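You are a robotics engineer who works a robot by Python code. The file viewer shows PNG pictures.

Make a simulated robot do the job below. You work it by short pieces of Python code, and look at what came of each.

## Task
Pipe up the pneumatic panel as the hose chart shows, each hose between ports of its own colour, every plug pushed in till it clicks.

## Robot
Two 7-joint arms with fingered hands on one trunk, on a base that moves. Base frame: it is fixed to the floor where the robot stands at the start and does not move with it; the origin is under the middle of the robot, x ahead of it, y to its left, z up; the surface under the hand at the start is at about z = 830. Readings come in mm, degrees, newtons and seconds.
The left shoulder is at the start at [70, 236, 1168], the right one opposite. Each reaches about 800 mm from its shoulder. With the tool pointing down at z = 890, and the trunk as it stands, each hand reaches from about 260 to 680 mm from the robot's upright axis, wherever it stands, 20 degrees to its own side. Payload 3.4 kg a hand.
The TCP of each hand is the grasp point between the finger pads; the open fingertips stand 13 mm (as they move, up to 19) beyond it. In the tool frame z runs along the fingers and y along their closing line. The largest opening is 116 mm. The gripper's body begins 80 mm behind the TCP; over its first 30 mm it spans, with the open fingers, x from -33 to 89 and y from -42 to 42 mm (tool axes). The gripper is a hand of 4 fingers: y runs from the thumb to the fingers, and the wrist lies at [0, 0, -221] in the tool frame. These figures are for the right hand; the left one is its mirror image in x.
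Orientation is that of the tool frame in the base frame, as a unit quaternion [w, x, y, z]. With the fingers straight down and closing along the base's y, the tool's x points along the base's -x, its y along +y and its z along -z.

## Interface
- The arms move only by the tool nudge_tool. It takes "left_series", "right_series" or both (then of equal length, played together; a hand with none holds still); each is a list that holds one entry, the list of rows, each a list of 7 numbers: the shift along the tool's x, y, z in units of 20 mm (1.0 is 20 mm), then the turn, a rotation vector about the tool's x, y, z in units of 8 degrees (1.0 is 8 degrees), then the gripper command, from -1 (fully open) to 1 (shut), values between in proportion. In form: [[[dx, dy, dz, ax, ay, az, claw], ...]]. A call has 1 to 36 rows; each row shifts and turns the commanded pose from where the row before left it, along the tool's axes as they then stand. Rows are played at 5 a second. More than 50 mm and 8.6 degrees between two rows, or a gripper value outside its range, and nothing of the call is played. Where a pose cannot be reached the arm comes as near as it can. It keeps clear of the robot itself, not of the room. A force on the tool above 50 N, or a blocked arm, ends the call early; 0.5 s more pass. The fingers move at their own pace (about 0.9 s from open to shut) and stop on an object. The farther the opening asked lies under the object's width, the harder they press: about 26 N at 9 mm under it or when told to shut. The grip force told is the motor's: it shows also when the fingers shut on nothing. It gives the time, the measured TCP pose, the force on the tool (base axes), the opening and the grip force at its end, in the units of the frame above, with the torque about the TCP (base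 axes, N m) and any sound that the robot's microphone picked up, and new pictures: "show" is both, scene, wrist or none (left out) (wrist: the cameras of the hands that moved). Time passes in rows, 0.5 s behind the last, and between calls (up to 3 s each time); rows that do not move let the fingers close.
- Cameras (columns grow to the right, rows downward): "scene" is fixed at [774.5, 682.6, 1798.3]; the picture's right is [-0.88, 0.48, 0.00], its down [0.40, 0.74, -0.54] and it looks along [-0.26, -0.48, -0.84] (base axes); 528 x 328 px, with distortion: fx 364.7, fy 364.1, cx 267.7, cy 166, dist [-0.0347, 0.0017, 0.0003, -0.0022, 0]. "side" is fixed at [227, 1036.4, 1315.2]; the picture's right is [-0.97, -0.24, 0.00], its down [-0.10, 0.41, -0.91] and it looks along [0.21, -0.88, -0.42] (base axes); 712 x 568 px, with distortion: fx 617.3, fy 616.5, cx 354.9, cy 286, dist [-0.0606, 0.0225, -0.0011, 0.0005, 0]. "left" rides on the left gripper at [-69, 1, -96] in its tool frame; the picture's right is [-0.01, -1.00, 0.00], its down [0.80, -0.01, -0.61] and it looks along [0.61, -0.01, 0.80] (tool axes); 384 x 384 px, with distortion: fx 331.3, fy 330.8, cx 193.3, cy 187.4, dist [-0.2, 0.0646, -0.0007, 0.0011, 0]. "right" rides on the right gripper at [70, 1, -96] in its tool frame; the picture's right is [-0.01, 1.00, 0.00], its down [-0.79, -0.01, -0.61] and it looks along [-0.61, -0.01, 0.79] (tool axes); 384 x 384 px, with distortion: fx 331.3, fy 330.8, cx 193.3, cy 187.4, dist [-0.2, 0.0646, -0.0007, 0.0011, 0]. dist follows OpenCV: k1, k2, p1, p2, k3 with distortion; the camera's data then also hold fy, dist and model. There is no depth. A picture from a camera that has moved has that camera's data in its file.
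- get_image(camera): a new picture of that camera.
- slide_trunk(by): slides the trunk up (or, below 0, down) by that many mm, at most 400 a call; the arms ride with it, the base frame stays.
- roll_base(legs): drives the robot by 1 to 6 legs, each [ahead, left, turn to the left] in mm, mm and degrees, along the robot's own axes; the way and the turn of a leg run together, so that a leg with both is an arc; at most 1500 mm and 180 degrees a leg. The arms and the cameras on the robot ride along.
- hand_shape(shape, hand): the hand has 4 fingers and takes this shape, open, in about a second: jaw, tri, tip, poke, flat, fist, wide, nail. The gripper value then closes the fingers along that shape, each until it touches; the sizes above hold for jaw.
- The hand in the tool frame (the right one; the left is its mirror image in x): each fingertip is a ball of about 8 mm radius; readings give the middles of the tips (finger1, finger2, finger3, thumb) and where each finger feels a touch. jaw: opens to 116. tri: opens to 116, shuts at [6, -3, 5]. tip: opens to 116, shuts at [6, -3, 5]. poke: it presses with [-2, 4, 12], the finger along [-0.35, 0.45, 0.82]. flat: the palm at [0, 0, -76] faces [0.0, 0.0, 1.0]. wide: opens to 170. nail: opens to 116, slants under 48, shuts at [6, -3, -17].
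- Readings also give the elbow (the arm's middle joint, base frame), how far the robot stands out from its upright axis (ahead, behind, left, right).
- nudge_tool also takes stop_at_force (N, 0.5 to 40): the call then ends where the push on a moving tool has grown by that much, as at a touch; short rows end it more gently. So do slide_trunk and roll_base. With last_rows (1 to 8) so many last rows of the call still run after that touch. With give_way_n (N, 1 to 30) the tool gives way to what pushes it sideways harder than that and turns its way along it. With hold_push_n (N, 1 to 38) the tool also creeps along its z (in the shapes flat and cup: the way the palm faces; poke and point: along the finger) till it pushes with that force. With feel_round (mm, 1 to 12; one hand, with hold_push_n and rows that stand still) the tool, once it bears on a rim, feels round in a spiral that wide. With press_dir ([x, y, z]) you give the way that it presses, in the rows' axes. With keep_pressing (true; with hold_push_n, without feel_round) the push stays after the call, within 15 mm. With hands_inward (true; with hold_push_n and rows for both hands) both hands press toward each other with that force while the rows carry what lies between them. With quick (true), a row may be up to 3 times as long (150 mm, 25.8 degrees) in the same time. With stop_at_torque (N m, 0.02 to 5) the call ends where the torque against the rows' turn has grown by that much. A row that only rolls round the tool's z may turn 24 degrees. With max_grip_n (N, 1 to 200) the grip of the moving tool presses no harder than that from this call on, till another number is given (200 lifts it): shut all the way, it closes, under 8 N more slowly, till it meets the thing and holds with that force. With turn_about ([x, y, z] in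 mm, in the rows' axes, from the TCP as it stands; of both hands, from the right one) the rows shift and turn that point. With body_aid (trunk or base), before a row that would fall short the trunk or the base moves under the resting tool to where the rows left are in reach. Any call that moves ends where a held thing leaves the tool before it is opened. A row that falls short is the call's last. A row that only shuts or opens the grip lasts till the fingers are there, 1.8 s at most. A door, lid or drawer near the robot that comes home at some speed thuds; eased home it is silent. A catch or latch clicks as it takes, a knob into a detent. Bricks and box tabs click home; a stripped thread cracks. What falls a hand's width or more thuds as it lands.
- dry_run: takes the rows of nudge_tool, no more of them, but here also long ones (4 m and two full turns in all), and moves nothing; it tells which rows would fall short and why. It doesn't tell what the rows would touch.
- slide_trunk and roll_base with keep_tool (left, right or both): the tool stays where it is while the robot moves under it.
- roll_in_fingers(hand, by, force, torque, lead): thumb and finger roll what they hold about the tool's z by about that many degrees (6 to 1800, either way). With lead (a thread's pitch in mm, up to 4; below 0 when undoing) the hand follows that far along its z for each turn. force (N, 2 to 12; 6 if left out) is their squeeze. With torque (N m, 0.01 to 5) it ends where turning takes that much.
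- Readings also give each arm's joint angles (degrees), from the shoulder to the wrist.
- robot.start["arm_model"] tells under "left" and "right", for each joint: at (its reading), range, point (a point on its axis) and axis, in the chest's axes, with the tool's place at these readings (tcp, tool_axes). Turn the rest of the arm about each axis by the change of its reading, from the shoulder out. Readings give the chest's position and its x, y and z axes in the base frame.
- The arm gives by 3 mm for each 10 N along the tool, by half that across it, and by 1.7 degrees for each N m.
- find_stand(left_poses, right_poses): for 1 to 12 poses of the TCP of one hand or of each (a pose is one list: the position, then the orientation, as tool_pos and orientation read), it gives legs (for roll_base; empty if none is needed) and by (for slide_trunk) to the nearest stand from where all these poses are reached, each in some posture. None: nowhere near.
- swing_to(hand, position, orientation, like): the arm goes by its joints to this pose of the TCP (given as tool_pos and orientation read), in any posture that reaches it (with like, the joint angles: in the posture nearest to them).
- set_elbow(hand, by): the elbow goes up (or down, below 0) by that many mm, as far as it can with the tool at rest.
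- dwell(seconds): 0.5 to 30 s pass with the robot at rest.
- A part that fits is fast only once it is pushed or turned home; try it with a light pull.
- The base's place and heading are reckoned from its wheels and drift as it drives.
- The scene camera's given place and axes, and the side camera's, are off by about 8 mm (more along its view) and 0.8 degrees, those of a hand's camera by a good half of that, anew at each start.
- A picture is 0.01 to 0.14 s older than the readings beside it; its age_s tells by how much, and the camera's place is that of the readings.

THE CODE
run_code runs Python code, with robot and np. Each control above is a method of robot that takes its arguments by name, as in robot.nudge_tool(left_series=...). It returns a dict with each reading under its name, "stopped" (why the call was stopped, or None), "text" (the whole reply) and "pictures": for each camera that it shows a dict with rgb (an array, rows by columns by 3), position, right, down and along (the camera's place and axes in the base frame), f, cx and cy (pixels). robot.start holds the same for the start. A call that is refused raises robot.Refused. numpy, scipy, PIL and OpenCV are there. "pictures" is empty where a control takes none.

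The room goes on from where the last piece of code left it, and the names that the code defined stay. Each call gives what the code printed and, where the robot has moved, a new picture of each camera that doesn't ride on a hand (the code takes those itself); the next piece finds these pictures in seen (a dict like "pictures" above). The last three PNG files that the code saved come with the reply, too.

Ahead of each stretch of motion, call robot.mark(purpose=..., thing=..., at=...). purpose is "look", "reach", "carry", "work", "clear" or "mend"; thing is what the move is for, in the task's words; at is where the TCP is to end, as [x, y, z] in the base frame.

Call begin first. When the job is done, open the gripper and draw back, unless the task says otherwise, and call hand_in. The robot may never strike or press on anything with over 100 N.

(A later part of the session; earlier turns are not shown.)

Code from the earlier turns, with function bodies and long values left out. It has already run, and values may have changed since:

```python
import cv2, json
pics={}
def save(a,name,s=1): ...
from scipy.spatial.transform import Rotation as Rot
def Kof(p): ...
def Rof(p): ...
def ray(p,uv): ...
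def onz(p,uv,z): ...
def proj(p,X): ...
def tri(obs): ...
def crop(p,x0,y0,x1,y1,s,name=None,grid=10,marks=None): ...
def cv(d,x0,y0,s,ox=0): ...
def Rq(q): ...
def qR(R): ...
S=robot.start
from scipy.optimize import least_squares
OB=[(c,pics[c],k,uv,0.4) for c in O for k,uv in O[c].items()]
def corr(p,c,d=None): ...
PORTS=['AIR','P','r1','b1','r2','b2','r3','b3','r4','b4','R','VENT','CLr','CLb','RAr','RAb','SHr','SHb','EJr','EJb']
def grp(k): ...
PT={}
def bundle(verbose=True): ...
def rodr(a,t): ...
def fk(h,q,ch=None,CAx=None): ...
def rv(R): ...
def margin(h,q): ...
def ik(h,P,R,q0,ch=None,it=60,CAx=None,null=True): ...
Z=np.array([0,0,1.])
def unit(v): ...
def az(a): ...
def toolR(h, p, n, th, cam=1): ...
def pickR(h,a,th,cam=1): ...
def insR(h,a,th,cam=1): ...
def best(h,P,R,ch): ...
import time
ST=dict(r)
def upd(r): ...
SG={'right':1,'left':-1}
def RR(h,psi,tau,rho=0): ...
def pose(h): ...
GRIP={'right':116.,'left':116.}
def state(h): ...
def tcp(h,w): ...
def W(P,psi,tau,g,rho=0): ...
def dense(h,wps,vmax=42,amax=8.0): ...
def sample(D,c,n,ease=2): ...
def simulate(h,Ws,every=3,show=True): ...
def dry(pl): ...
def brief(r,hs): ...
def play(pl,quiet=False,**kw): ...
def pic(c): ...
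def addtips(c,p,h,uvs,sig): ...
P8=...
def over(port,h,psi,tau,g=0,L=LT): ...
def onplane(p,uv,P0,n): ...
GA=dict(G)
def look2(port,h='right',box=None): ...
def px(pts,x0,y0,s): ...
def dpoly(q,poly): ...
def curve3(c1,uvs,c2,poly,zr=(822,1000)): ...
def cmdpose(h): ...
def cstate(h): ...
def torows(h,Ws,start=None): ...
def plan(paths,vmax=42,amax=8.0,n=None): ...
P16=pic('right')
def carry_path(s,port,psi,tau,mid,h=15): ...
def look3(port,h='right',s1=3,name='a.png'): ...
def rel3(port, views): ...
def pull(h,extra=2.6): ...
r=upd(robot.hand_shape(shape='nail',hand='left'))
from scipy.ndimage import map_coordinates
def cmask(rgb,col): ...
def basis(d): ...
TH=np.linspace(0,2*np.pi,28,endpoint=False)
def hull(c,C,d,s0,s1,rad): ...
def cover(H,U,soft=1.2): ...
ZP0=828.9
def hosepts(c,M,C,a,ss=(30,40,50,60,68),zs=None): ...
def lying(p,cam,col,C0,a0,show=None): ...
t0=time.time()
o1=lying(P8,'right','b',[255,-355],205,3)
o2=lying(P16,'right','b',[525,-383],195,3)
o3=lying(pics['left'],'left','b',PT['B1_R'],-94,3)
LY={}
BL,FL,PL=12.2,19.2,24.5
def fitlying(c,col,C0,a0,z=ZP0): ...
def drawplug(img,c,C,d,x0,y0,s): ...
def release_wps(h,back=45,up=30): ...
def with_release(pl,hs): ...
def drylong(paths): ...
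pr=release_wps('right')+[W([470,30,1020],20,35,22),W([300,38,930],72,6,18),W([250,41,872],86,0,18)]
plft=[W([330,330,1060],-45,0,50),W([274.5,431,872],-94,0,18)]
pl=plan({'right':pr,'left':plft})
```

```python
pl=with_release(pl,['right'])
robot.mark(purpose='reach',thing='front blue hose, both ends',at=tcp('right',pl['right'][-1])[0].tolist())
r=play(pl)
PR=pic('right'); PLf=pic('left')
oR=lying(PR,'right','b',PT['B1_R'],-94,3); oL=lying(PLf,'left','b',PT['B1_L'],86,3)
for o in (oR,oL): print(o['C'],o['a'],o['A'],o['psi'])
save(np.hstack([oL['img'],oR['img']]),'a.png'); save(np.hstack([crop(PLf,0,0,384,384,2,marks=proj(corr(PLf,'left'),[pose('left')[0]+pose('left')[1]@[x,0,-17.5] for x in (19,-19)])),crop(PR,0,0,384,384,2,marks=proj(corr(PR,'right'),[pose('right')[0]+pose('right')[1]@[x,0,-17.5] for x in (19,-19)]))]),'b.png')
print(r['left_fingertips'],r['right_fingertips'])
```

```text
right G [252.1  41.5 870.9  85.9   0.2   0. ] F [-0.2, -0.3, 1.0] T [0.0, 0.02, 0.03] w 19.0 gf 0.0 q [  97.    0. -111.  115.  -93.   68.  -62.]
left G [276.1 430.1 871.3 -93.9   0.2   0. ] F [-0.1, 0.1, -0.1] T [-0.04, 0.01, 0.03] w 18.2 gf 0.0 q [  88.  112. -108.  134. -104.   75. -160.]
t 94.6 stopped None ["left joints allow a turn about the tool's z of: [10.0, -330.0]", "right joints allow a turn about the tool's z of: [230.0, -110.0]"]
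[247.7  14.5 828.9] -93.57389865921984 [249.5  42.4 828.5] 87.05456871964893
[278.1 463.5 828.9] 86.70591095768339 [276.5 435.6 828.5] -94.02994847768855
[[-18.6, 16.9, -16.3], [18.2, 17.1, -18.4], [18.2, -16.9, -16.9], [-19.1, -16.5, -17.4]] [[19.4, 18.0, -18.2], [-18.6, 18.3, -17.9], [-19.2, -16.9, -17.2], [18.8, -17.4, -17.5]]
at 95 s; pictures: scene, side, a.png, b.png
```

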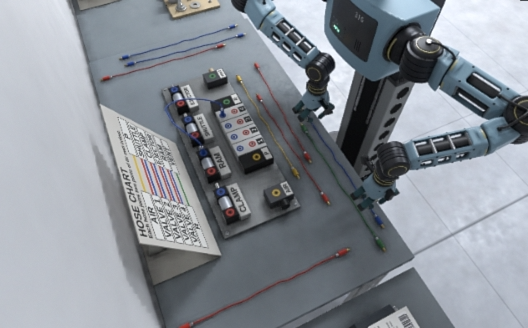

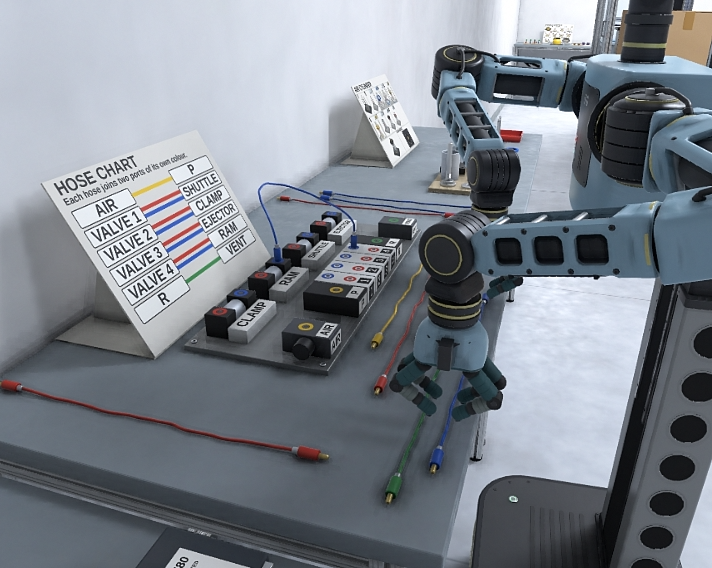

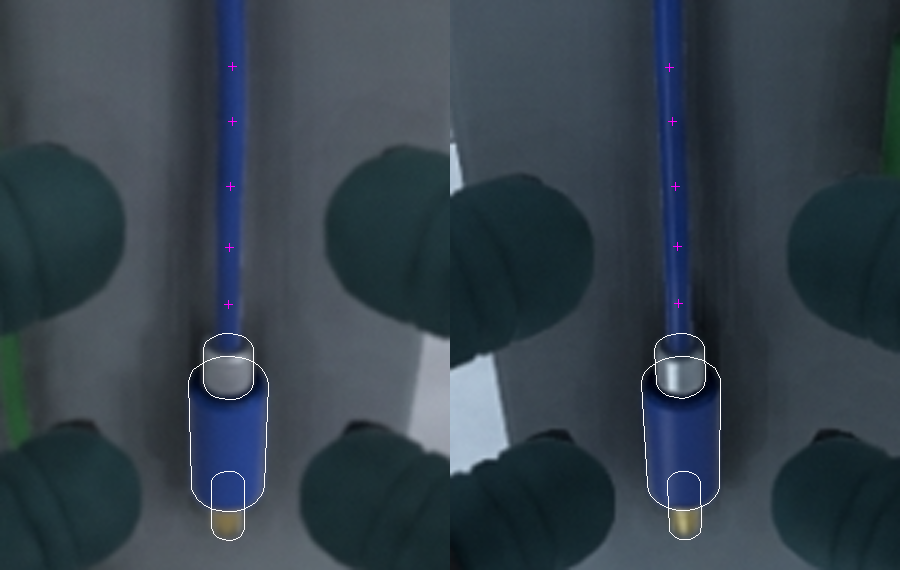

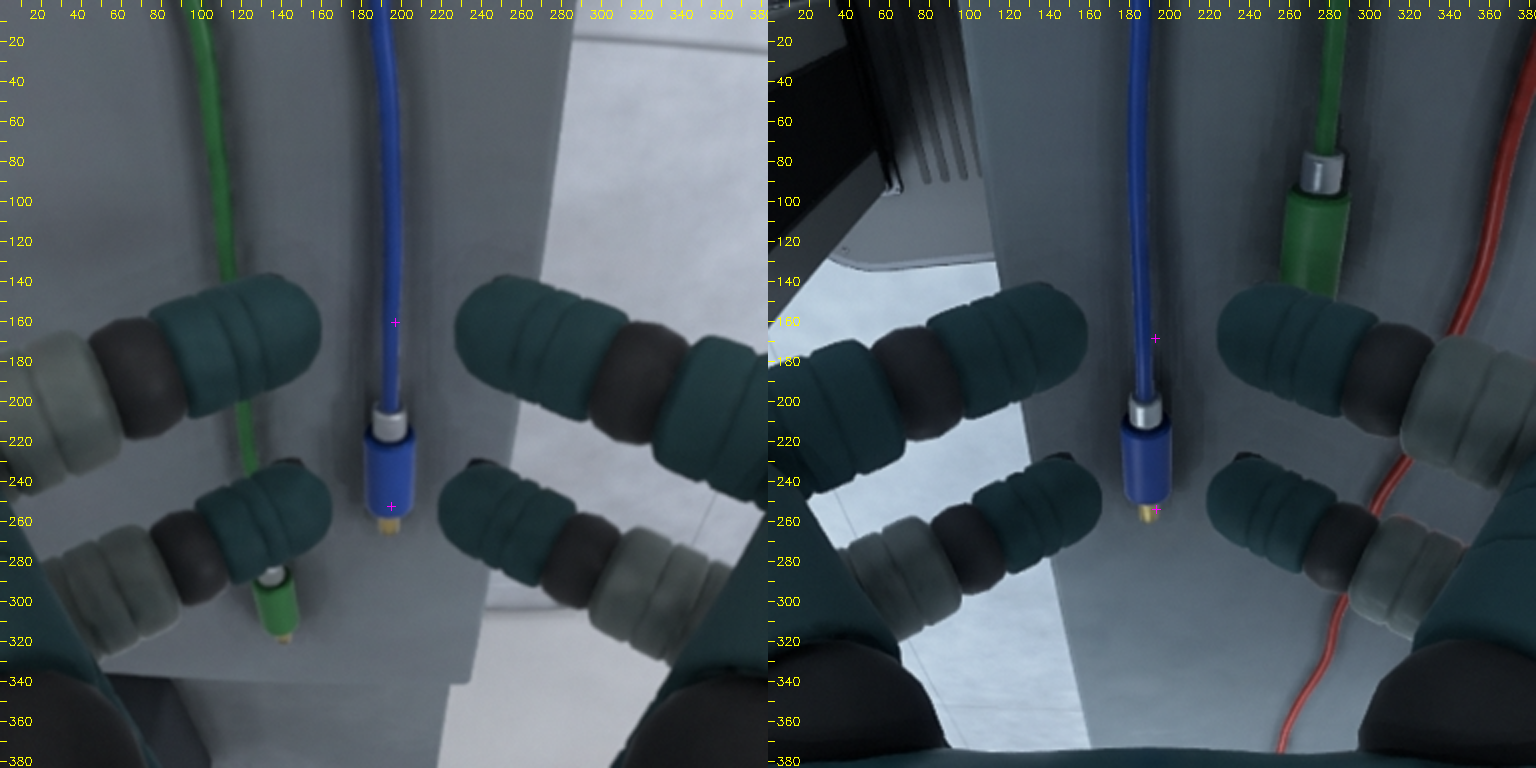

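```python
HE={}
def he_nom(h):
    sg=SG[h]; R=np.array([[-0.01,sg*1.0,0],[-0.795*sg,-0.01,-0.607],[-0.607*sg,-0.006,0.795]]).T
    return R
def he_from(h,p):
    P,R=pose(h); return R.T@(np.array(p['position'])-P),R.T@Rof(p)
HEl={'right':[he_from('right',PR)],'left':[he_from('left',PLf)]}
for h in HEl:
    R0=Rq(S[h+'_orientation']); HEl[h].append((R0.T@(pics[h]['position']-np.array(S[h+'_tool_pos'])),R0.T@Rof(pics[h]))); print(h,[e[0] for e in HEl[h]])
HE={'right':(np.array([70,1,-96.]),Rot.from_matrix([e[1] for e in HEl['right']]).mean().as_matrix()),'left':(np.array([-69,1,-96.]),Rot.from_matrix([e[1] for e in HEl['left']]).mean().as_matrix())}
def hpic(h):
    p=dict(pic(h)); return rehang(h,p)
def rehang(h,p):
    p=dict(p); P,R=pose(h); p['position']=P+R@HE[h][0]; p['right'],p['down'],p['along']=(R@HE[h][1]).T; p['tool']=(P,R); return p
PR=rehang('right',PR); PLf=rehang('left',PLf)
addtips('left',PLf,'left',{0:(135,163.5),1:(146,252),2:(239,253),3:(253,163.5)},1.2)
addtips('right',PR,'right',{3:(134.5,167),2:(147.5,249.5),1:(238.5,249.5),0:(250,167)},1.2)
OB.append(('left',PLf,'B1_L',proj(corr(PLf,'left'),oL['C']),2.0))
bundle()
for h,p in (('left',PLf),('right',PR)): P,R=pose(h); print(proj(corr(p,h),[P+R@[x*SG[h],0,-17.5] for x in (-19,19)]))
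oR=lying(PR,'right','b',PT['B1_R'],-94); oL=lying(PLf,'left','b',PT['B1_L'],86)
for o in (oR,oL): print(o['C'],o['a'],o['A'],o['psi'])
```

```text
right [array([ 69.6,   0.2, -95.1]), array([ 70. ,   0.1, -95.8])]
left [array([-69.2,   1. , -94.8]), array([-69.4,   0.7, -94.3])]
rms 0.6203003904329228 zg [866.3 871.  865.9 829.3]
scene [0.42, 6.26, 0.24, 0.02, 0.56, -0.15]
side [-3.68, 0.75, 0.34, 0.31, -0.44, -0.44]
left [0.22, -1.89, -0.29, -0.32, 0.04, 0.0]
right [-0.21, -1.33, -5.73, -0.25, 0.36, -0.01]
[[193.  253.8]
 [194.3 164.1]]
[[191.4 251.6]
 [190.4 166.8]]
[248.4  13.2 828.9] -93.55294773087658 [250.2  41.1 828.5] 87.04665551319187
[277.3 463.3 828.9] 86.69974195868117 [275.7 435.4 828.5] -94.07172588161683
at 95 s; pictures: none, as the robot has not moved
```

```python
def grasp(os,thing,tau={},op=17,zlow=831):
    hs=list(os); paths={}
    for h,o in os.items():
        s=state(h); psi=o['psi']+360*np.round((s[3]-o['psi'])/360); A=o['A']; t=tau.get(h,0)
        paths[h]=[W([A[0],A[1],zlow+14],psi,t,op),W([A[0],A[1],zlow],psi,t,op)]
    pl=plan(paths,vmax=14,amax=6)
    robot.mark(purpose='reach',thing=thing,at=tcp(hs[0],pl[hs[0]][-1])[0].tolist())
    r=play(pl,quiet=True)
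    g=1-op/58
    r=upd(robot.nudge_tool(**{h+'_series':[[[0,0,0,0,0,0,g]]*2+[[0,0,0,0,0,0,1]]] for h in hs},hold_push_n=3,max_grip_n=7))
    for h in hs: GRIP[h]=0; print(r[h+'_fingertips'])
    brief(r,hs); return r
def handviews(hs,name='a.png',s=3):
    ps={h:hpic(h) for h in hs}; save(np.hstack([crop(ps[h],110,110,280,350,s) for h in hs]),name); return ps
r=grasp({'right':oR,'left':oL},'front blue hose, both ends')
handviews(['left','right']);
```

```text
[[19.4, 6.4, -16.2], [-18.4, 7.0, -16.2], [-18.6, -6.6, -15.9], [18.8, -5.4, -15.5]]
[[-18.8, 7.2, -17.4], [20.0, 8.4, -17.5], [19.3, -7.0, -16.5], [-18.8, -5.8, -16.5]]
right G [252.4  39.8 829.7  86.9   0.1   0.2] F [0.6, 0.7, 1.9] T [0.0, 0.0, 0.01] w 0.0 gf 7.0 q [  93.   -2. -116.  112.  -98.   64.  -62.]
left G [277.4 434.8 829.7 -94.3  -0.2   0.1] F [0.1, -0.6, 1.6] T [-0.01, -0.01, 0.0] w 0.0 gf 6.6 q [  84.  107. -113.  129. -108.   67. -159.]
t 97.9 stopped None ["left joints allow a turn about the tool's z of: [10.0, -330.0]", "right joints allow a turn about the tool's z of: [240.0, -110.0]"]
at 98 s; pictures: scene, side, a.png
```

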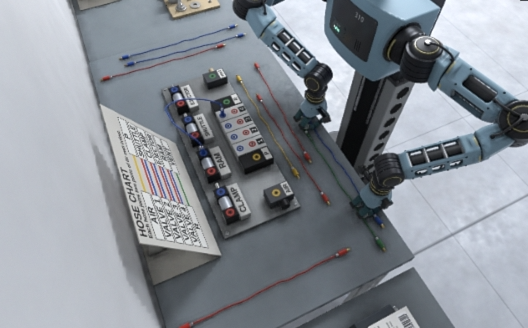

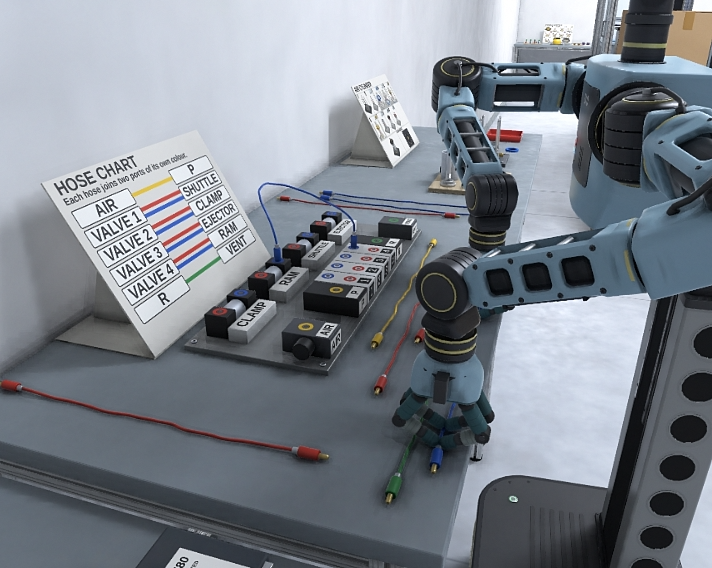

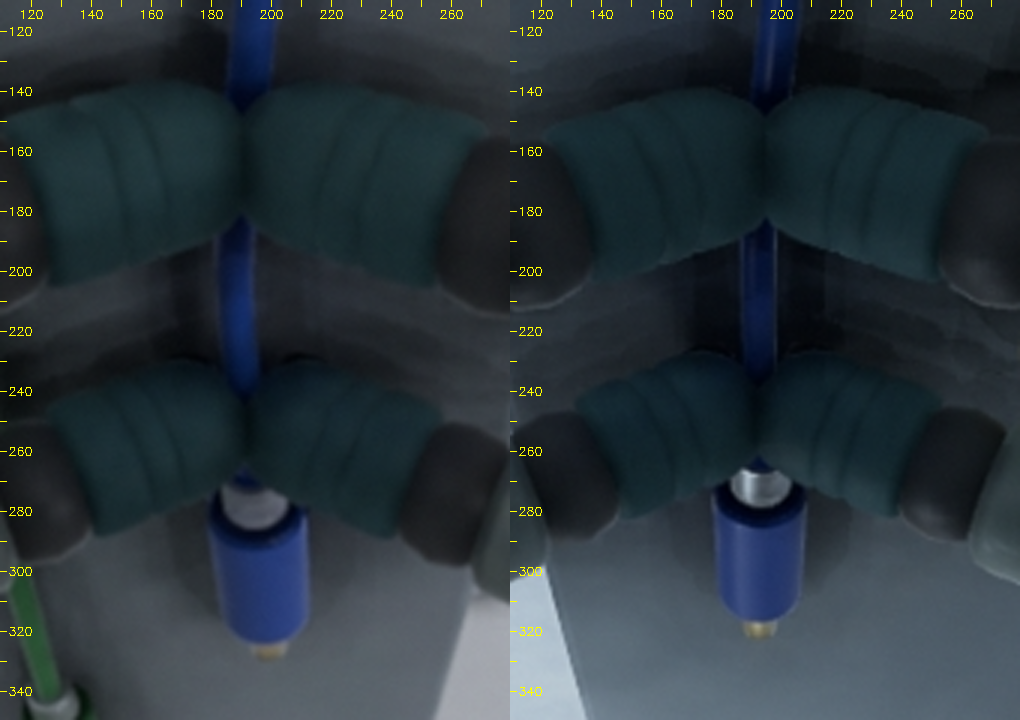

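```python
def lift(hs,thing,dz=45,fw=12,dtau=6):
    paths={}
    for h in hs:
        s=cstate(h); paths[h]=[W(s[:3]+[0,0,12],s[3],s[4],0),W(s[:3]+fw*az(s[3])+[0,0,dz],s[3],s[4]+dtau,0)]
    pl=plan(paths,vmax=16); robot.mark(purpose='carry',thing=thing,at=tcp(hs[0],pl[hs[0]][-1])[0].tolist()); return play(pl)
r=lift(['right','left'],'front blue hose')
handviews(['left','right'])
LT=53
def hover(port,psi,tau,h=18):
    return over(PT[port],h,psi,tau,L=LT)
for pl_,pr_ in [(-45,5),(-30,0),(-60,15),(-10,-5)]:
    eL=hover('CLb',pl_,66); eR=hover('b2',pr_,66)
    pl=plan({'left':[W([390,365,970],-80,22,0),W([580,240,1000],(pl_*2-80)/3,54,0),eL],'right':[W([350,55,960],60,22,0),W([480,30,985],(2*pr_+60)/3,52,0),eR]},vmax=36)
    print(pl_,pr_,len(pl['left']),[l[:170] for l in dry(pl).split('\n') if 'fingertips at' not in l],round(simulate('left',pl['left'],show=False)),round(simulate('right',pl['right'],show=False)))
```

```text
right G [250.9  52.2 876.7  86.9   5.9   0.1] F [0.1, -1.1, 0.0] T [0.01, 0.03, 0.0] w 0.0 gf 6.2 q [  97.    2. -110.  118.  -97.   64.  -61.]
left G [277.4 422.3 873.  -94.2   5.7  -0.3] F [0.2, 0.1, -0.2] T [-0.01, 0.0, -0.02] w 0.0 gf 6.8 q [  86.  112. -105.  131.  -96.   73. -165.]
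t 99.5 stopped None ["left joints allow a turn about the tool's z of: [0.0, -330.0]", "right joints allow a turn about the tool's z of: [240.0, -110.0]"]
-45 5 17 ['every row is in reach'] 9 7
-30 0 17 ['every row is in reach'] 8 11
-60 15 17 ['every row is in reach'] 9 0
-10 -5 17 ['every row is in reach'] -50 14
at 102 s; pictures: scene, side, a.png
```

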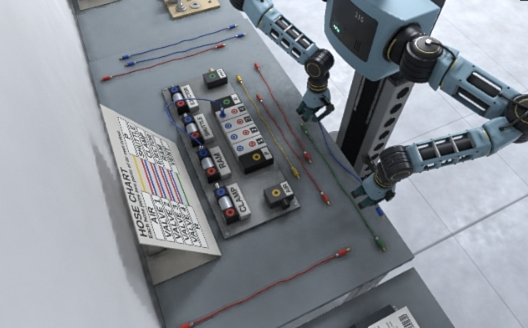

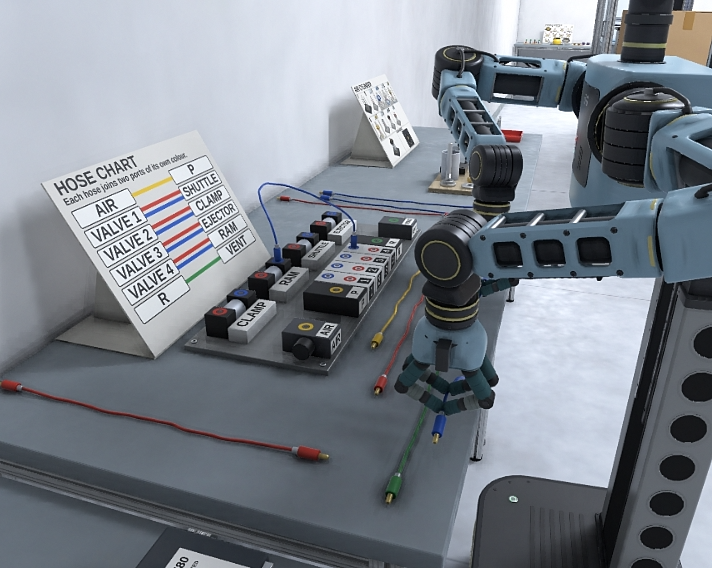

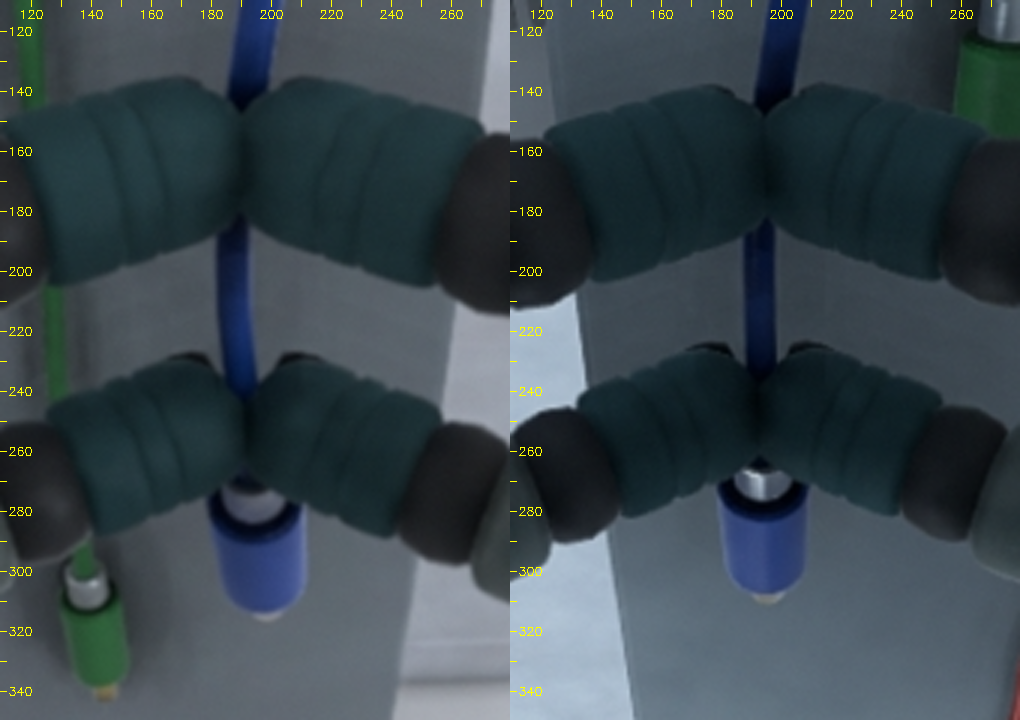

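```python
def hover(port,psi,tau,h=24):
    t=np.radians(tau+3); return W(PT[port]+(h+LT)*(np.sin(t)*Z+np.cos(t)*az(psi)),psi,tau,0)
def bright(a,target=120):
    a=a.astype(np.float32); g=np.log(target/255)/np.log(max(np.median(a),8)/255); return np.clip(255*(a/255)**min(g,1),0,255).astype(np.uint8)
HP={}
def portview(jobs,name='a.png',s=5):
    ims=[]
    for h,port in jobs.items():
        p=hpic(h); HP[h]=p; im=p['rgb'].copy(); im[240:380,130:260]=bright(im[240:380,130:260]); ims.append(crop(im,130,240,260,380,s,marks=proj(corr(p,h),[PT[port]])))
    save(np.hstack(ims),name)
eL=hover('CLb',-45,66); eR=hover('b2',0,66)
pl=plan({'left':[W([390,365,970],-80,22,0),W([590,235,1005],-55,54,0),eL],'right':[W([350,55,960],60,22,0),W([490,28,990],18,52,0),eR]},vmax=36)
t=dry(pl); print(t[:60])
if t.startswith('every'):
    robot.mark(purpose='carry',thing='front blue hose to CLAMP and valve 2',at=tcp('left',eL)[0].tolist())
    r=play(pl); portview({'left':'CLb','right':'b2'})
    save(np.hstack([HP['left']['rgb'],HP['right']['rgb']]),'b.png')
```

```text
every row is in reach
left fingertips at the last pose, as n
left G [667.5 162.3 945.9 -44.7  66.2  -0.2] F [0.0, 0.7, -1.1] T [-0.03, -0.01, -0.01] w 0.0 gf 7.1 q [  76.   48.  -90.   78.  -51.   17. -140.]
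right G [550.8  17.4 938.1   0.   66.4   0. ] F [0.6, 0.3, 0.6] T [0.0, -0.01, 0.03] w 0.0 gf 7.2 q [  94.   10. -116.  102. -160.   81.   24.]
t 109.2 stopped None ["left joints allow a turn about the tool's z of: [40.0, -360.0]", "right joints allow a turn about the tool's z of: [150.0, -230.0]"]
at 109 s; pictures: scene, side, a.png, b.png
```

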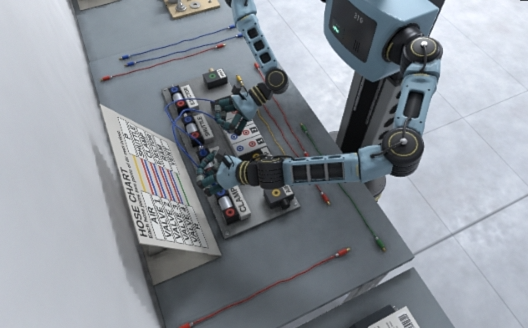

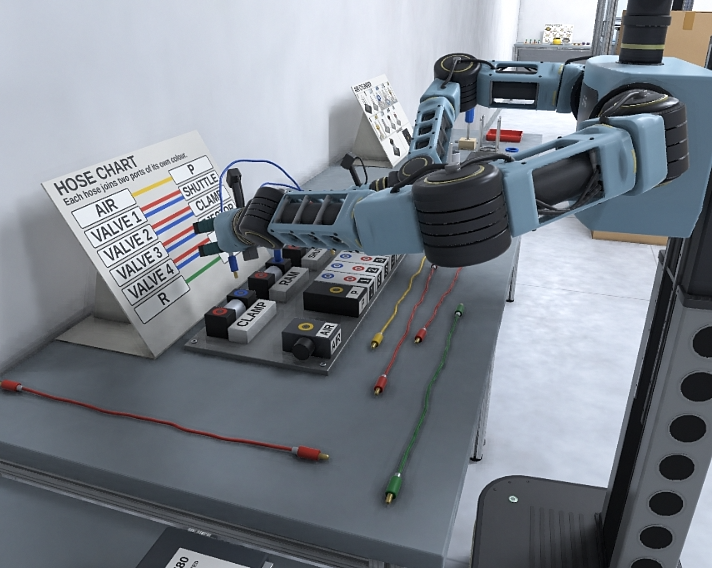

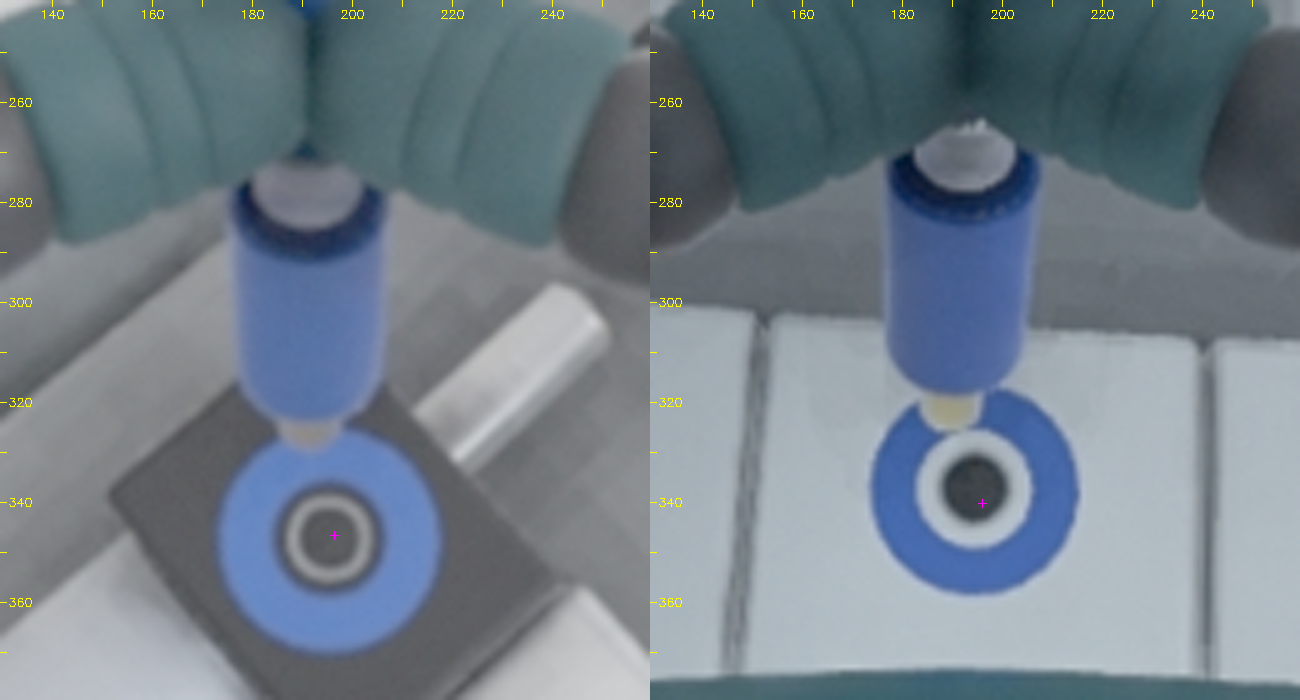

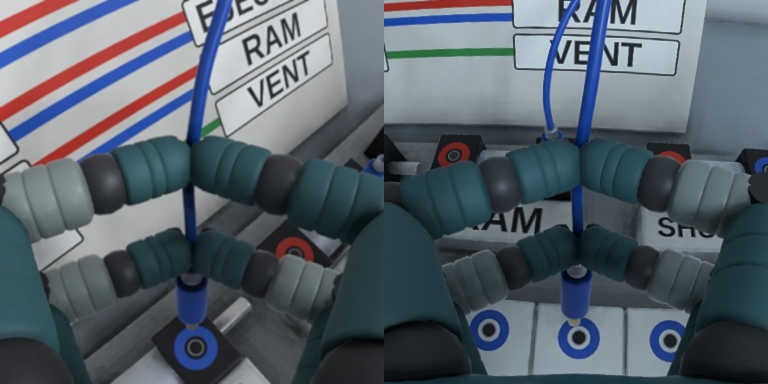

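```python
HELD={}
def held(h,port,hole,pinb,rearb,k=0,s=5,xr=-35):
    f=lambda q: np.array([130+(q[0]-130*s*k)/s-.5,240+q[1]/s-.5])
    c=corr(HP[h],h); P,R=HP[h]['tool']; o=np.array(c['position'])
    H=onz(c,f(hole),PT[port][2]) if hole is not None else PT[port].copy()
    rear=onplane(c,f(rearb)-[0,11.5],P+R[:,0]*xr*SG[h],R[:,0]); d=ray(c,f(pinb)-[0,5.8])
    b=d@(rear-o); t=b+np.sqrt(max(34.5**2-((rear-o)@(rear-o)-b*b),0)); tip=o+t*d
    ax=unit(tip-rear); J=rear-7.2*ax
    HELD[h]=dict(port=port,H=H,tip=(tip-P)@R,J=(J-P)@R,P=P,R=R)
    print(h,'hole-map',H-PT[port],'tip-hole',tip-H,'tip',(tip-P)@R,'rear',(rear-P)@R,'tilt',round(np.degrees(np.arccos(-ax[2]))))
    return tip,rear
tL=held('left','CLb',(329,538),(310,452),(308,262),0)
tR=held('right','b2',(975,487),(951,432),(963,222),1)
ps=pic('side'); cs=corr(ps,'side'); crop(ps,205,240,275,305,10,'a.png',marks=proj(cs,[tL[0],tL[1],PT['CLb'],HELD['left']['H']]));
```

```text
left hole-map [0.1 0.6 0. ] tip-hole [ 8.4 -5.1 28.4] tip [ 69.5   0.2 -17. ] rear [ 35.    0.6 -17.3] tilt 23
right hole-map [1.8 0.7 0. ] tip-hole [ 6.3  2.3 25.5] tip [-69.4  -1.3 -17.1] rear [-35.    0.1 -14.8] tilt 28
at 111 s; pictures: a.png
```

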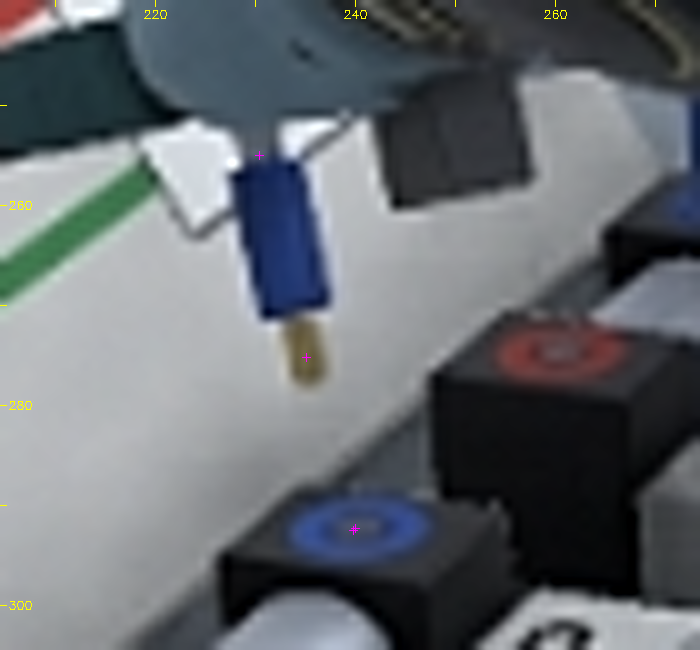

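```python
COL={**{k:'b' for k in PORTS if k[0]=='b' or k[-1]=='b'},**{k:'r' for k in PORTS if k[0]=='r' or k[-1]=='r'},'AIR':'y','P':'y','R':'g','VENT':'g'}
def ringfit(h,p,H0,col,d):
    c=corr(p,h); P,R=p['tool']; M=cmask(p['rgb'],col); tip=P+R@d['tip']; J=P+R@d['J']; ax=unit(tip-J)
    u,v=proj(c,H0).astype(int); v0,v1=v-34,min(v+34,372); U=np.stack(np.meshgrid(np.arange(u-34,u+34),np.arange(v0,v1)),-1).reshape(-1,2).astype(float); m=M[v0:v1,u-34:u+34].ravel()
    w=1-np.maximum(cover(hull(c,J,ax,-10,33,8),U),cover(hull(c,J,ax,30,46,4.2),U))
    X=onz(c,U,H0[2])[:,:2]
    def f(x,soft):
        r=np.linalg.norm(X-x,axis=1); return (np.clip(.5+(10.5-r)/soft,0,1)*np.clip(.5+(r-5.9)/soft,0,1)-m)*w
    x=H0[:2].copy()
    for soft in (3,1): s=least_squares(f,x,args=(soft,),loss='soft_l1',f_scale=.3); x=s.x
    return np.r_[x,H0[2]],np.sqrt(np.mean(s.fun**2))
def shift_rows(h,offs,g=1):
    P,R=pose(h); o=np.vstack([np.zeros(3),offs]); return [[*map(float,R.T@d/20),0,0,0,g] for d in np.diff(o,axis=0)]
def approach(hs,thing,hgt=5.5):
    rows={}
    for h in hs:
        d=HELD[h]; P,R=pose(h); v=d['H']+hgt*Z-(P+R@d['tip']); rows[h+'_series']=[shift_rows(h,np.outer([.4,.75,.95,1],v))]
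    robot.mark(purpose='carry',thing=thing,at=(P+v).tolist())
    r=upd(robot.nudge_tool(**rows,stop_at_force=5)); brief(r,hs); ims=[]
    for h in hs:
        d=HELD[h]; p=hpic(h); HP[h]=p; H,res=ringfit(h,p,d['H'],COL[d['port']],d); P,R=pose(h); tip=P+R@d['tip']; d['H']=H; d['res']=res
        print(h,'tip-hole',tip-H,'res',round(res,2)); im=p['rgb'].copy(); im[240:380,130:260]=bright(im[240:380,130:260]); c=corr(p,h)
        a=crop(im,150,265,240,360,6,marks=proj(c,[tip])); cv2.polylines(a,[np.round((proj(c,H+10.5*np.c_[np.cos(TH),np.sin(TH),0*TH])-[150,265]+.5)*6).astype(np.int32)],True,(255,255,255),1); ims.append(a)
    save(np.hstack(ims),'a.png')
approach(['left','right'],'front blue hose to CLAMP and valve 2')
```

```text
left G [658.8 168.1 921.4 -44.8  66.3  -0.2] F [0.2, -0.6, -0.4] T [0.0, 0.0, 0.0] w 0.0 gf 6.7 q [  72.   49.  -88.   79.  -51.   16. -144.]
right G [544.4  14.1 919.   -0.1  66.3  -0.1] F [-0.2, -0.2, 0.1] T [-0.02, 0.0, 0.0] w 0.0 gf 6.7 q [  95.    8. -121.  101. -159.   80.   29.]
t 113.3 stopped None ["left joints allow a turn about the tool's z of: [40.0, -360.0]", "right joints allow a turn about the tool's z of: [150.0, -230.0]"]
left tip-hole [-0.6 -1.3  4. ] res 0.24
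right tip-hole [1.3 0.5 6.5] res 0.14
at 113 s; pictures: scene, side, a.png
```

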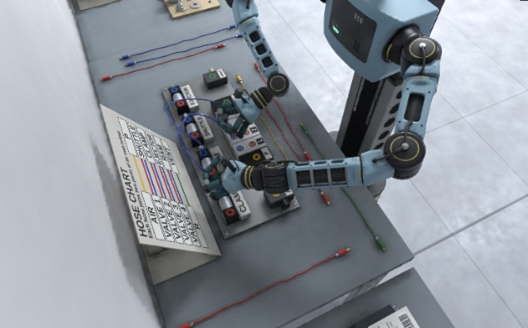

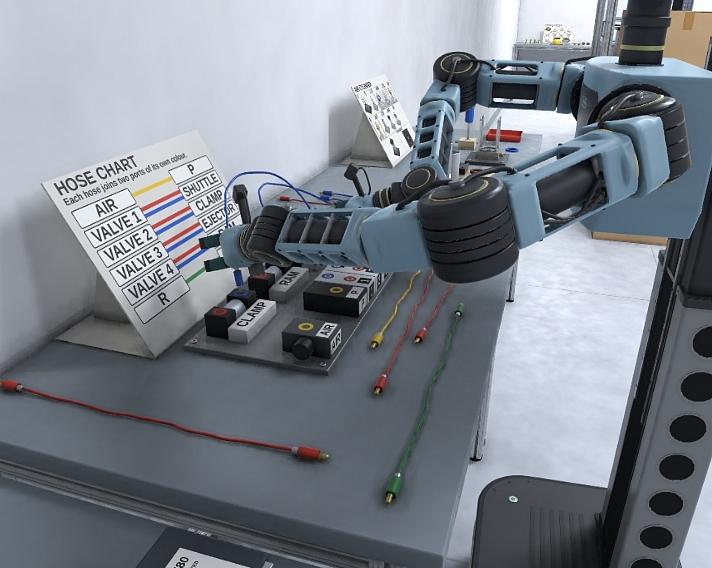

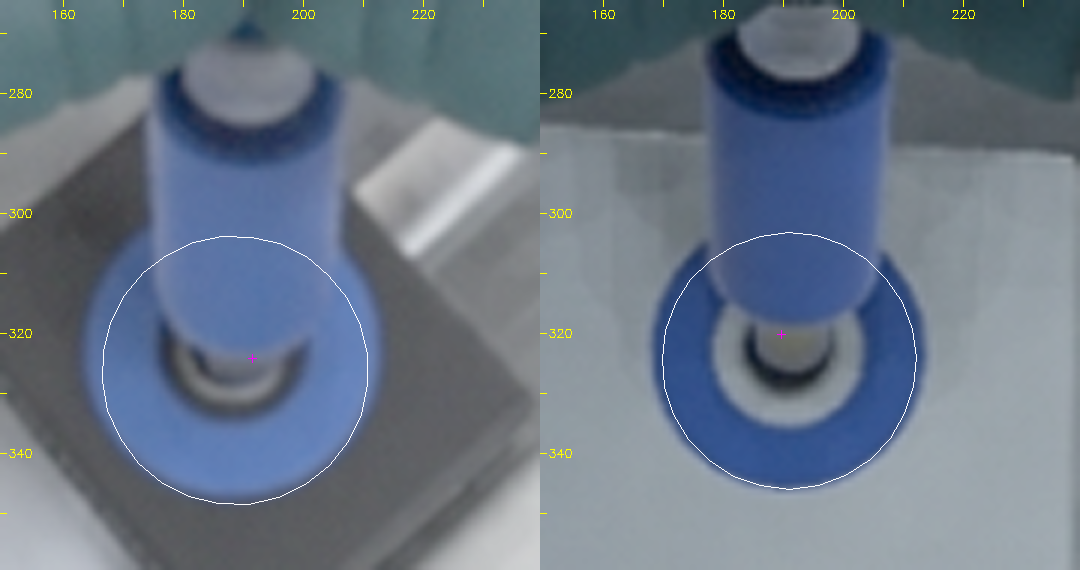

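```python
def ringfit(h,p,H0,col,d):
    c=corr(p,h); P,R=p['tool']; M=cmask(p['rgb'],col); tip=P+R@d['tip']; J=P+R@d['J']; ax=unit(tip-J)
    u,v=proj(c,H0).astype(int); v0,v1=v-34,min(v+34,372); U=np.stack(np.meshgrid(np.arange(u-34,u+34),np.arange(v0,v1)),-1).reshape(-1,2).astype(float); m=M[v0:v1,u-34:u+34].ravel()
    w=1-np.maximum(cover(hull(c,J,ax,-10,33,8),U),cover(hull(c,J,ax,30,46,4.2),U))
    X=onz(c,U,H0[2])[:,:2]
    def f(x,soft):
        r=np.linalg.norm(X-x[:2],axis=1); return np.r_[(np.clip(.5+(x[2]-r)/soft,0,1)*np.clip(.5+(r-x[3])/soft,0,1)-m)*w,(x[2]-11.3)*.5,(x[3]-6)*.5]
    x=np.r_[H0[:2],11.3,6]
    for soft in (3,1): s=least_squares(f,x,args=(soft,),loss='soft_l1',f_scale=.3); x=s.x
    d['rad']=x[2]; return np.r_[x[:2],H0[2]],np.sqrt(np.mean(s.fun**2))
def setpin(h,uv):
    d=HELD[h]; c=corr(HP[h],h); P,R=HP[h]['tool']; o=np.array(c['position']); t=np.linalg.norm(P+R@d['tip']-o); d['tip']=(o+t*ray(c,uv)-P)@R
def heard(r): return [l for l in r['text'].split('\n') if l.startswith('heard')]
def erect(hs,thing):
    rows={}
    for h in hs:
        d=HELD[h]; P,R=pose(h); tip=P+R@d['tip']; J=P+R@d['J']; e=(d['H']-tip)*[1,1,0]; hg=tip[2]-d['H'][2]; hz=(J-tip)*[1,1,0]; hz*=1+1.5/np.linalg.norm(hz)
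        Jh=J[2]-d['H'][2]; d1=hg+1.5; d2=max(Jh-36.5,d1)
        offs=[e+[0,0,-.25*d1],e+[0,0,-.65*d1],e+[0,0,-d1]]+[e-f*hz+[0,0,-(d1+g*(d2-d1))] for f,g in ((.1,.3),(.3,.4),(.55,.5),(.8,.7),(1,1))]
        d['left_to_go']=Jh-d2-(31.4-8.5); rows[h+'_series']=[shift_rows(h,np.array(offs))]; at=P+offs[-1]-[0,0,d['left_to_go']]
    robot.mark(purpose='work',thing=thing,at=at.tolist())
    r=upd(robot.nudge_tool(**rows,stop_at_force=12,max_grip_n=12)); print('erect',{h:r[h+'_ft_force'] for h in hs},r['stopped'],heard(r))
    return r['stopped'] is None and all(0.5<r[h+'_ft_force'][2]<10.5 for h in hs)
def push(hs,extra=None):
    rows={h+'_series':[shift_rows(h,np.outer(np.linspace(.2,1,5),-Z*(HELD[h]['left_to_go'] if extra is None else extra)))] for h in hs}
    r=upd(robot.nudge_tool(**rows,stop_at_force=20)); print('push',{h:r[h+'_ft_force'] for h in hs},r['stopped'],heard(r))
    for h in hs: P,R=pose(h); print(h,'J over port',P+R@HELD[h]['J']-HELD[h]['H'])
    return r
def seatview(hs,name='a.png'):
    ims=[]
    for h in hs:
        im=hpic(h)['rgb'].copy(); im[220:330,140:250]=bright(im[220:330,140:250]); ims.append(crop(im,140,220,250,330,4,grid=0))
    ps=pic('side')
    for h in hs:
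        u,v=proj(corr(ps,'side'),PT[HELD[h]['port']]).round().astype(int); ims.append(crop(ps,u-22,v-32,u+22,v+12,10,grid=0))
    save(np.hstack(ims),name)
for h,uv in (('left',(190.3,322.2)),('right',(191.7,319.7))):
    d=HELD[h]; setpin(h,uv); d['H'],res=ringfit(h,HP[h],d['H'],'b',d); P,R=pose(h); print(h,P+R@d['tip']-d['H'],res,d['rad'],proj(corr(HP[h],h),d['H']))
if erect(['left','right'],'front blue hose plugs into CLAMP and valve 2'): push(['left','right'])
seatview(['left','right'])
```

```text
left [-0.9 -0.4  4.1] 0.04282477035421054 12.248283330820517 [188.2 322.2]
right [ 0.8 -0.5  6.5] 0.046806401753786815 11.317892725493646 [190.9 322.8]
erect {'left': [0.3, -1.0, 3.9], 'right': [1.0, -0.1, 2.8]} None []
push {'left': [1.4, -0.8, 14.7], 'right': [1.2, -0.2, 15.0]} None ['heard: snap, snap']
left J over port [-1.4  1.1 31.3]
right J over port [-3.9  0.1 29.8]
at 117 s; pictures: scene, side, a.png
```

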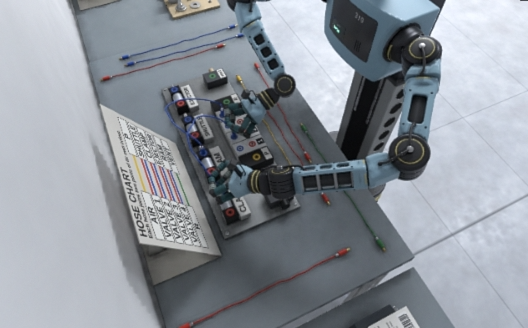

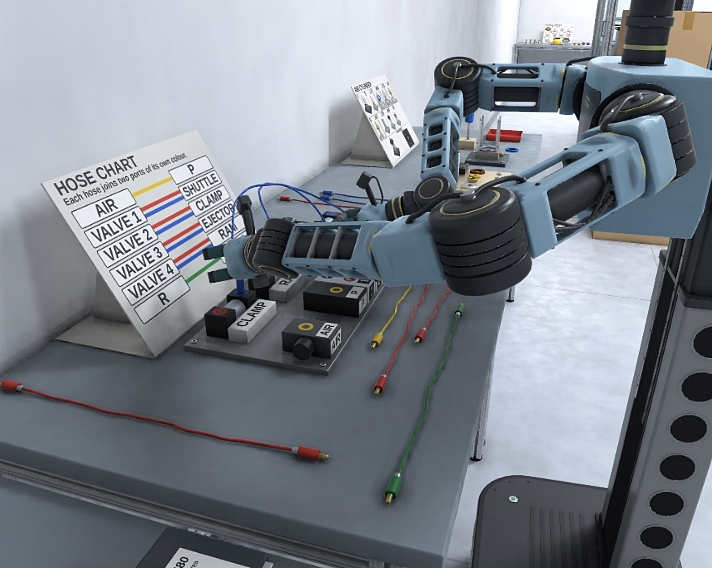

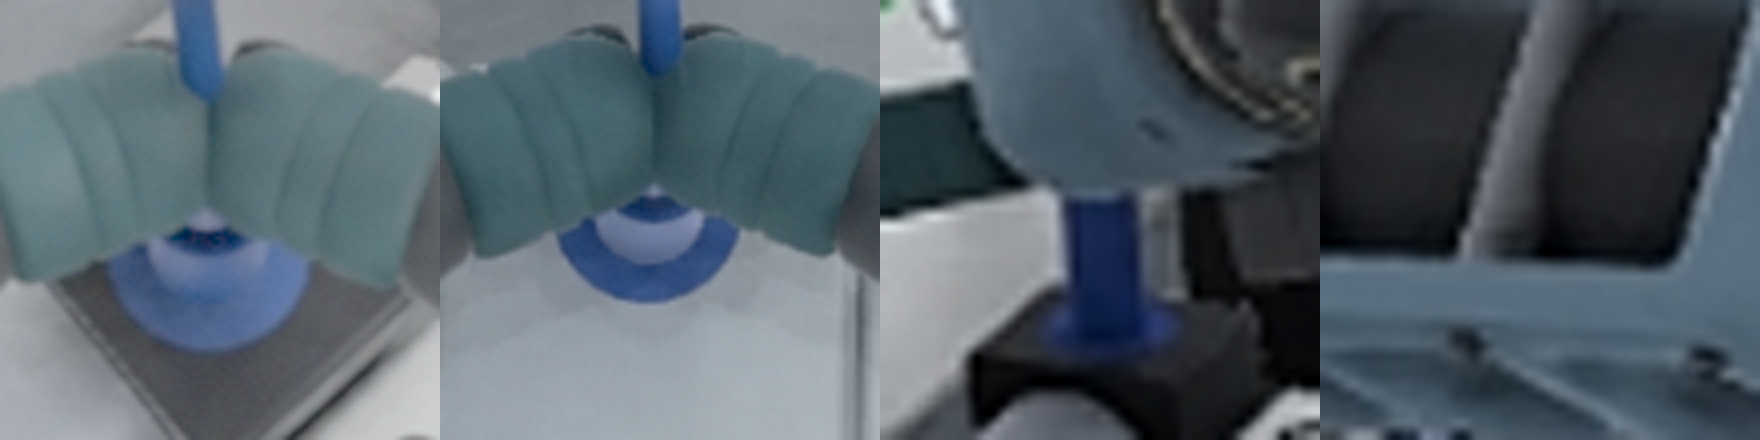

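```python
def pull(hs,extra=4.2):
    rows={}
    for h in hs:
        Pc,R=cmdpose(h); d=pose(h)[0][2]-Pc[2]+extra; rows[h+'_series']=[shift_rows(h,np.outer([.6,1],d*Z))]
    r=upd(robot.nudge_tool(**rows)); print('pull',{h:r[h+'_ft_force'] for h in hs},heard(r))
    for h in hs: P,R=pose(h); print(h,'J over port',(P+R@HELD[h]['J']-HELD[h]['H']))
    return r
def release_wps(h,back=40,up=40):
    s=cstate(h); return [W(s[:3]-5*az(s[3])+[0,0,3],s[3],s[4],22),W(s[:3]-back*az(s[3])+up*Z,s[3],s[4]-3,24)]
def pickview(jobs,name='a.png'):
    os={}
    for h,(col,C0,a0) in jobs.items():
        p=hpic(h); HP[h]=p; o=lying(p,h,col,C0,a0,3); os[h]=o; print(h,'C',o['C'],round(o['a'],1),'A',o['A'],round(o['psi'],1))
    save(np.hstack([o['img'] for o in os.values()]),name); return os
def ok(t): return t.startswith('every')
def short(t): return [l[:200] for l in t.split('\n') if 'fingertips at' not in l]
r=pull(['left','right'])
pl=plan({'right':release_wps('right')+[W([430,-40,965],35,36,20),W([366,-96,900],78,6,18),W([357.3,-100,870],87,0,17)],
         'left':release_wps('left')+[W([500,270,985],-65,36,20),W([382,297,900],-88,6,18),W([371.7,298,870],-92,0,17)]},vmax=40)
t=dry(pl); print(len(pl['left']),short(t),round(simulate('left',pl['left'],show=False)),round(simulate('right',pl['right'],show=False)))
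if ok(t):
    robot.mark(purpose='reach',thing='front red hose, both ends',at=tcp('right',pl['right'][-1])[0].tolist())
    r=play(with_release(pl,['left','right']))
    OS=pickview({'left':('r',PT['R1_L'],88),'right':('r',PT['R1_R'],-92)})
```

```text
pull {'left': [-1.5, -0.5, -4.2], 'right': [-1.3, -0.8, -4.3]} []
left J over port [-0.7  1.8 34.8]
right J over port [ 0.   0.8 33.7]
17 ['every row is in reach'] 18 10
right G [ 357.3 -100.2  870.8   87.4    0.1   -0.1] F [1.4, 0.6, 0.1] T [-0.01, 0.01, 0.0] w 17.9 gf 0.1 q [ 108.   28. -125.  121.  -89.   59.  -90.]
left G [371.5 299.7 868.8 -92.3  -0.3  -0. ] F [-0.4, 0.2, 0.3] T [0.01, 0.02, -0.02] w 17.2 gf 0.0 q [  94.   75. -112.  126. -101.   74. -130.]
t 123.6 stopped None ["left joints allow a turn about the tool's z of: [40.0, -300.0]", "right joints allow a turn about the tool's z of: [260.0, -80.0]"]
left C [373.8 325.7 828.9] 88.1 A [372.9 297.7 828.5] -92.4
right C [ 357.2 -124.5  828.9] -92.1 A [358.2 -96.5 828.5] 87.2
at 124 s; pictures: scene, side, a.png
```

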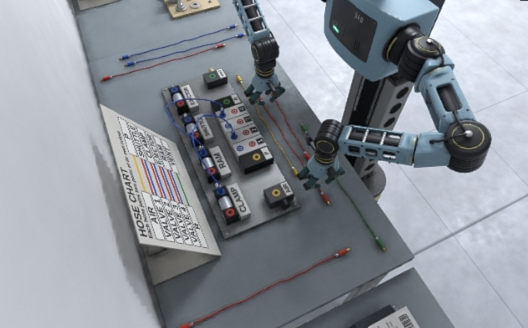

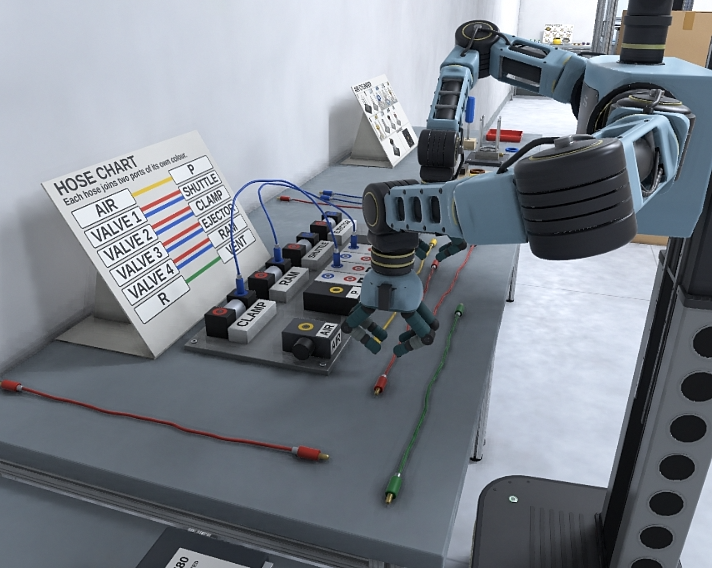

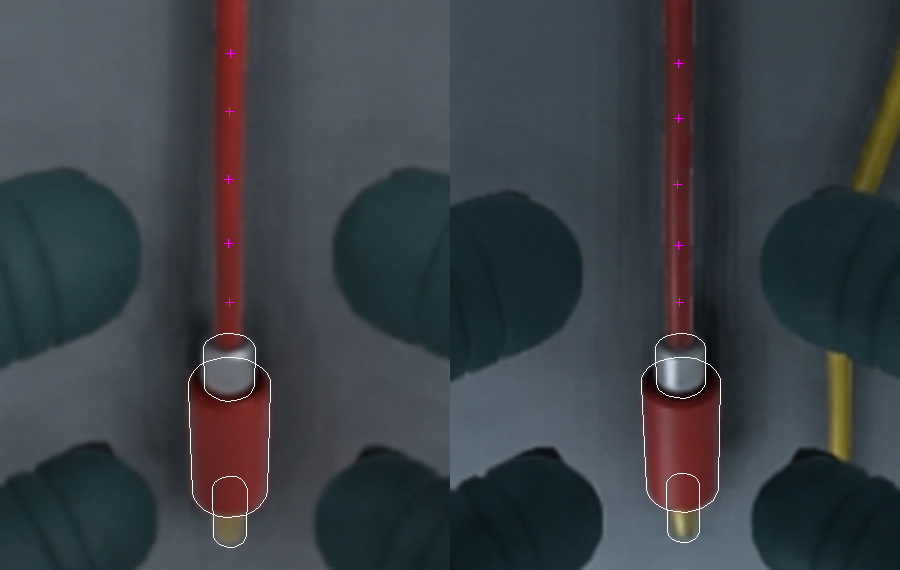

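```python
r=grasp({'right':OS['right'],'left':OS['left']},'front red hose, both ends',op=13)
r=lift(['right','left'],'front red hose')
ps={h:hpic(h) for h in ('left','right')}; a=np.hstack([crop(ps[h],130,130,260,330,2,grid=0) for h in ps])
PSd=pic('side'); PSc=pic('scene')
save(a,'a.png'); save(np.hstack([crop(PSd,220,165,380,305,5),crop(PSc,150,80,260,197,6)[:700]]),'b.png')
```

```text
[[19.1, 7.4, -15.8], [-18.8, 7.2, -15.4], [-18.8, -6.8, -16.1], [18.5, -5.0, -16.9]]
[[-18.8, 7.1, -14.8], [19.1, 6.5, -16.2], [19.3, -7.1, -15.8], [-18.8, -5.1, -15.0]]
right G [356.5 -97.2 830.7  86.9   0.1  -0.1] F [0.0, -0.2, 5.4] T [0.08, 0.01, -0.02] w 0.2 gf 7.4 q [ 103.   24. -128.  117.  -94.   56.  -87.]
left G [373.6 296.5 830.7 -92.3   0.2   0.5] F [0.7, 0.9, 5.4] T [-0.09, -0.01, -0.01] w 0.0 gf 7.3 q [  89.   71. -116.  122. -105.   68. -128.]
t 126.4 stopped None ["left joints allow a turn about the tool's z of: [40.0, -300.0]", "right joints allow a turn about the tool's z of: [260.0, -80.0]"]
right G [357.7 -85.4 873.5  86.8   6.    0.2] F [0.8, 0.5, 0.0] T [-0.02, 0.01, 0.04] w 0.2 gf 7.1 q [ 107.   30. -123.  121.  -90.   55.  -90.]
left G [373.3 284.7 874.3 -92.3   6.1  -0.3] F [-0.5, 0.3, 1.0] T [-0.01, -0.01, 0.04] w 0.0 gf 6.8 q [  93.   75. -111.  125.  -95.   71. -133.]
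t 128.0 stopped None ["left joints allow a turn about the tool's z of: [40.0, -300.0]", "right joints allow a turn about the tool's z of: [270.0, -80.0]"]
at 128 s; pictures: scene, side, a.png, b.png
```

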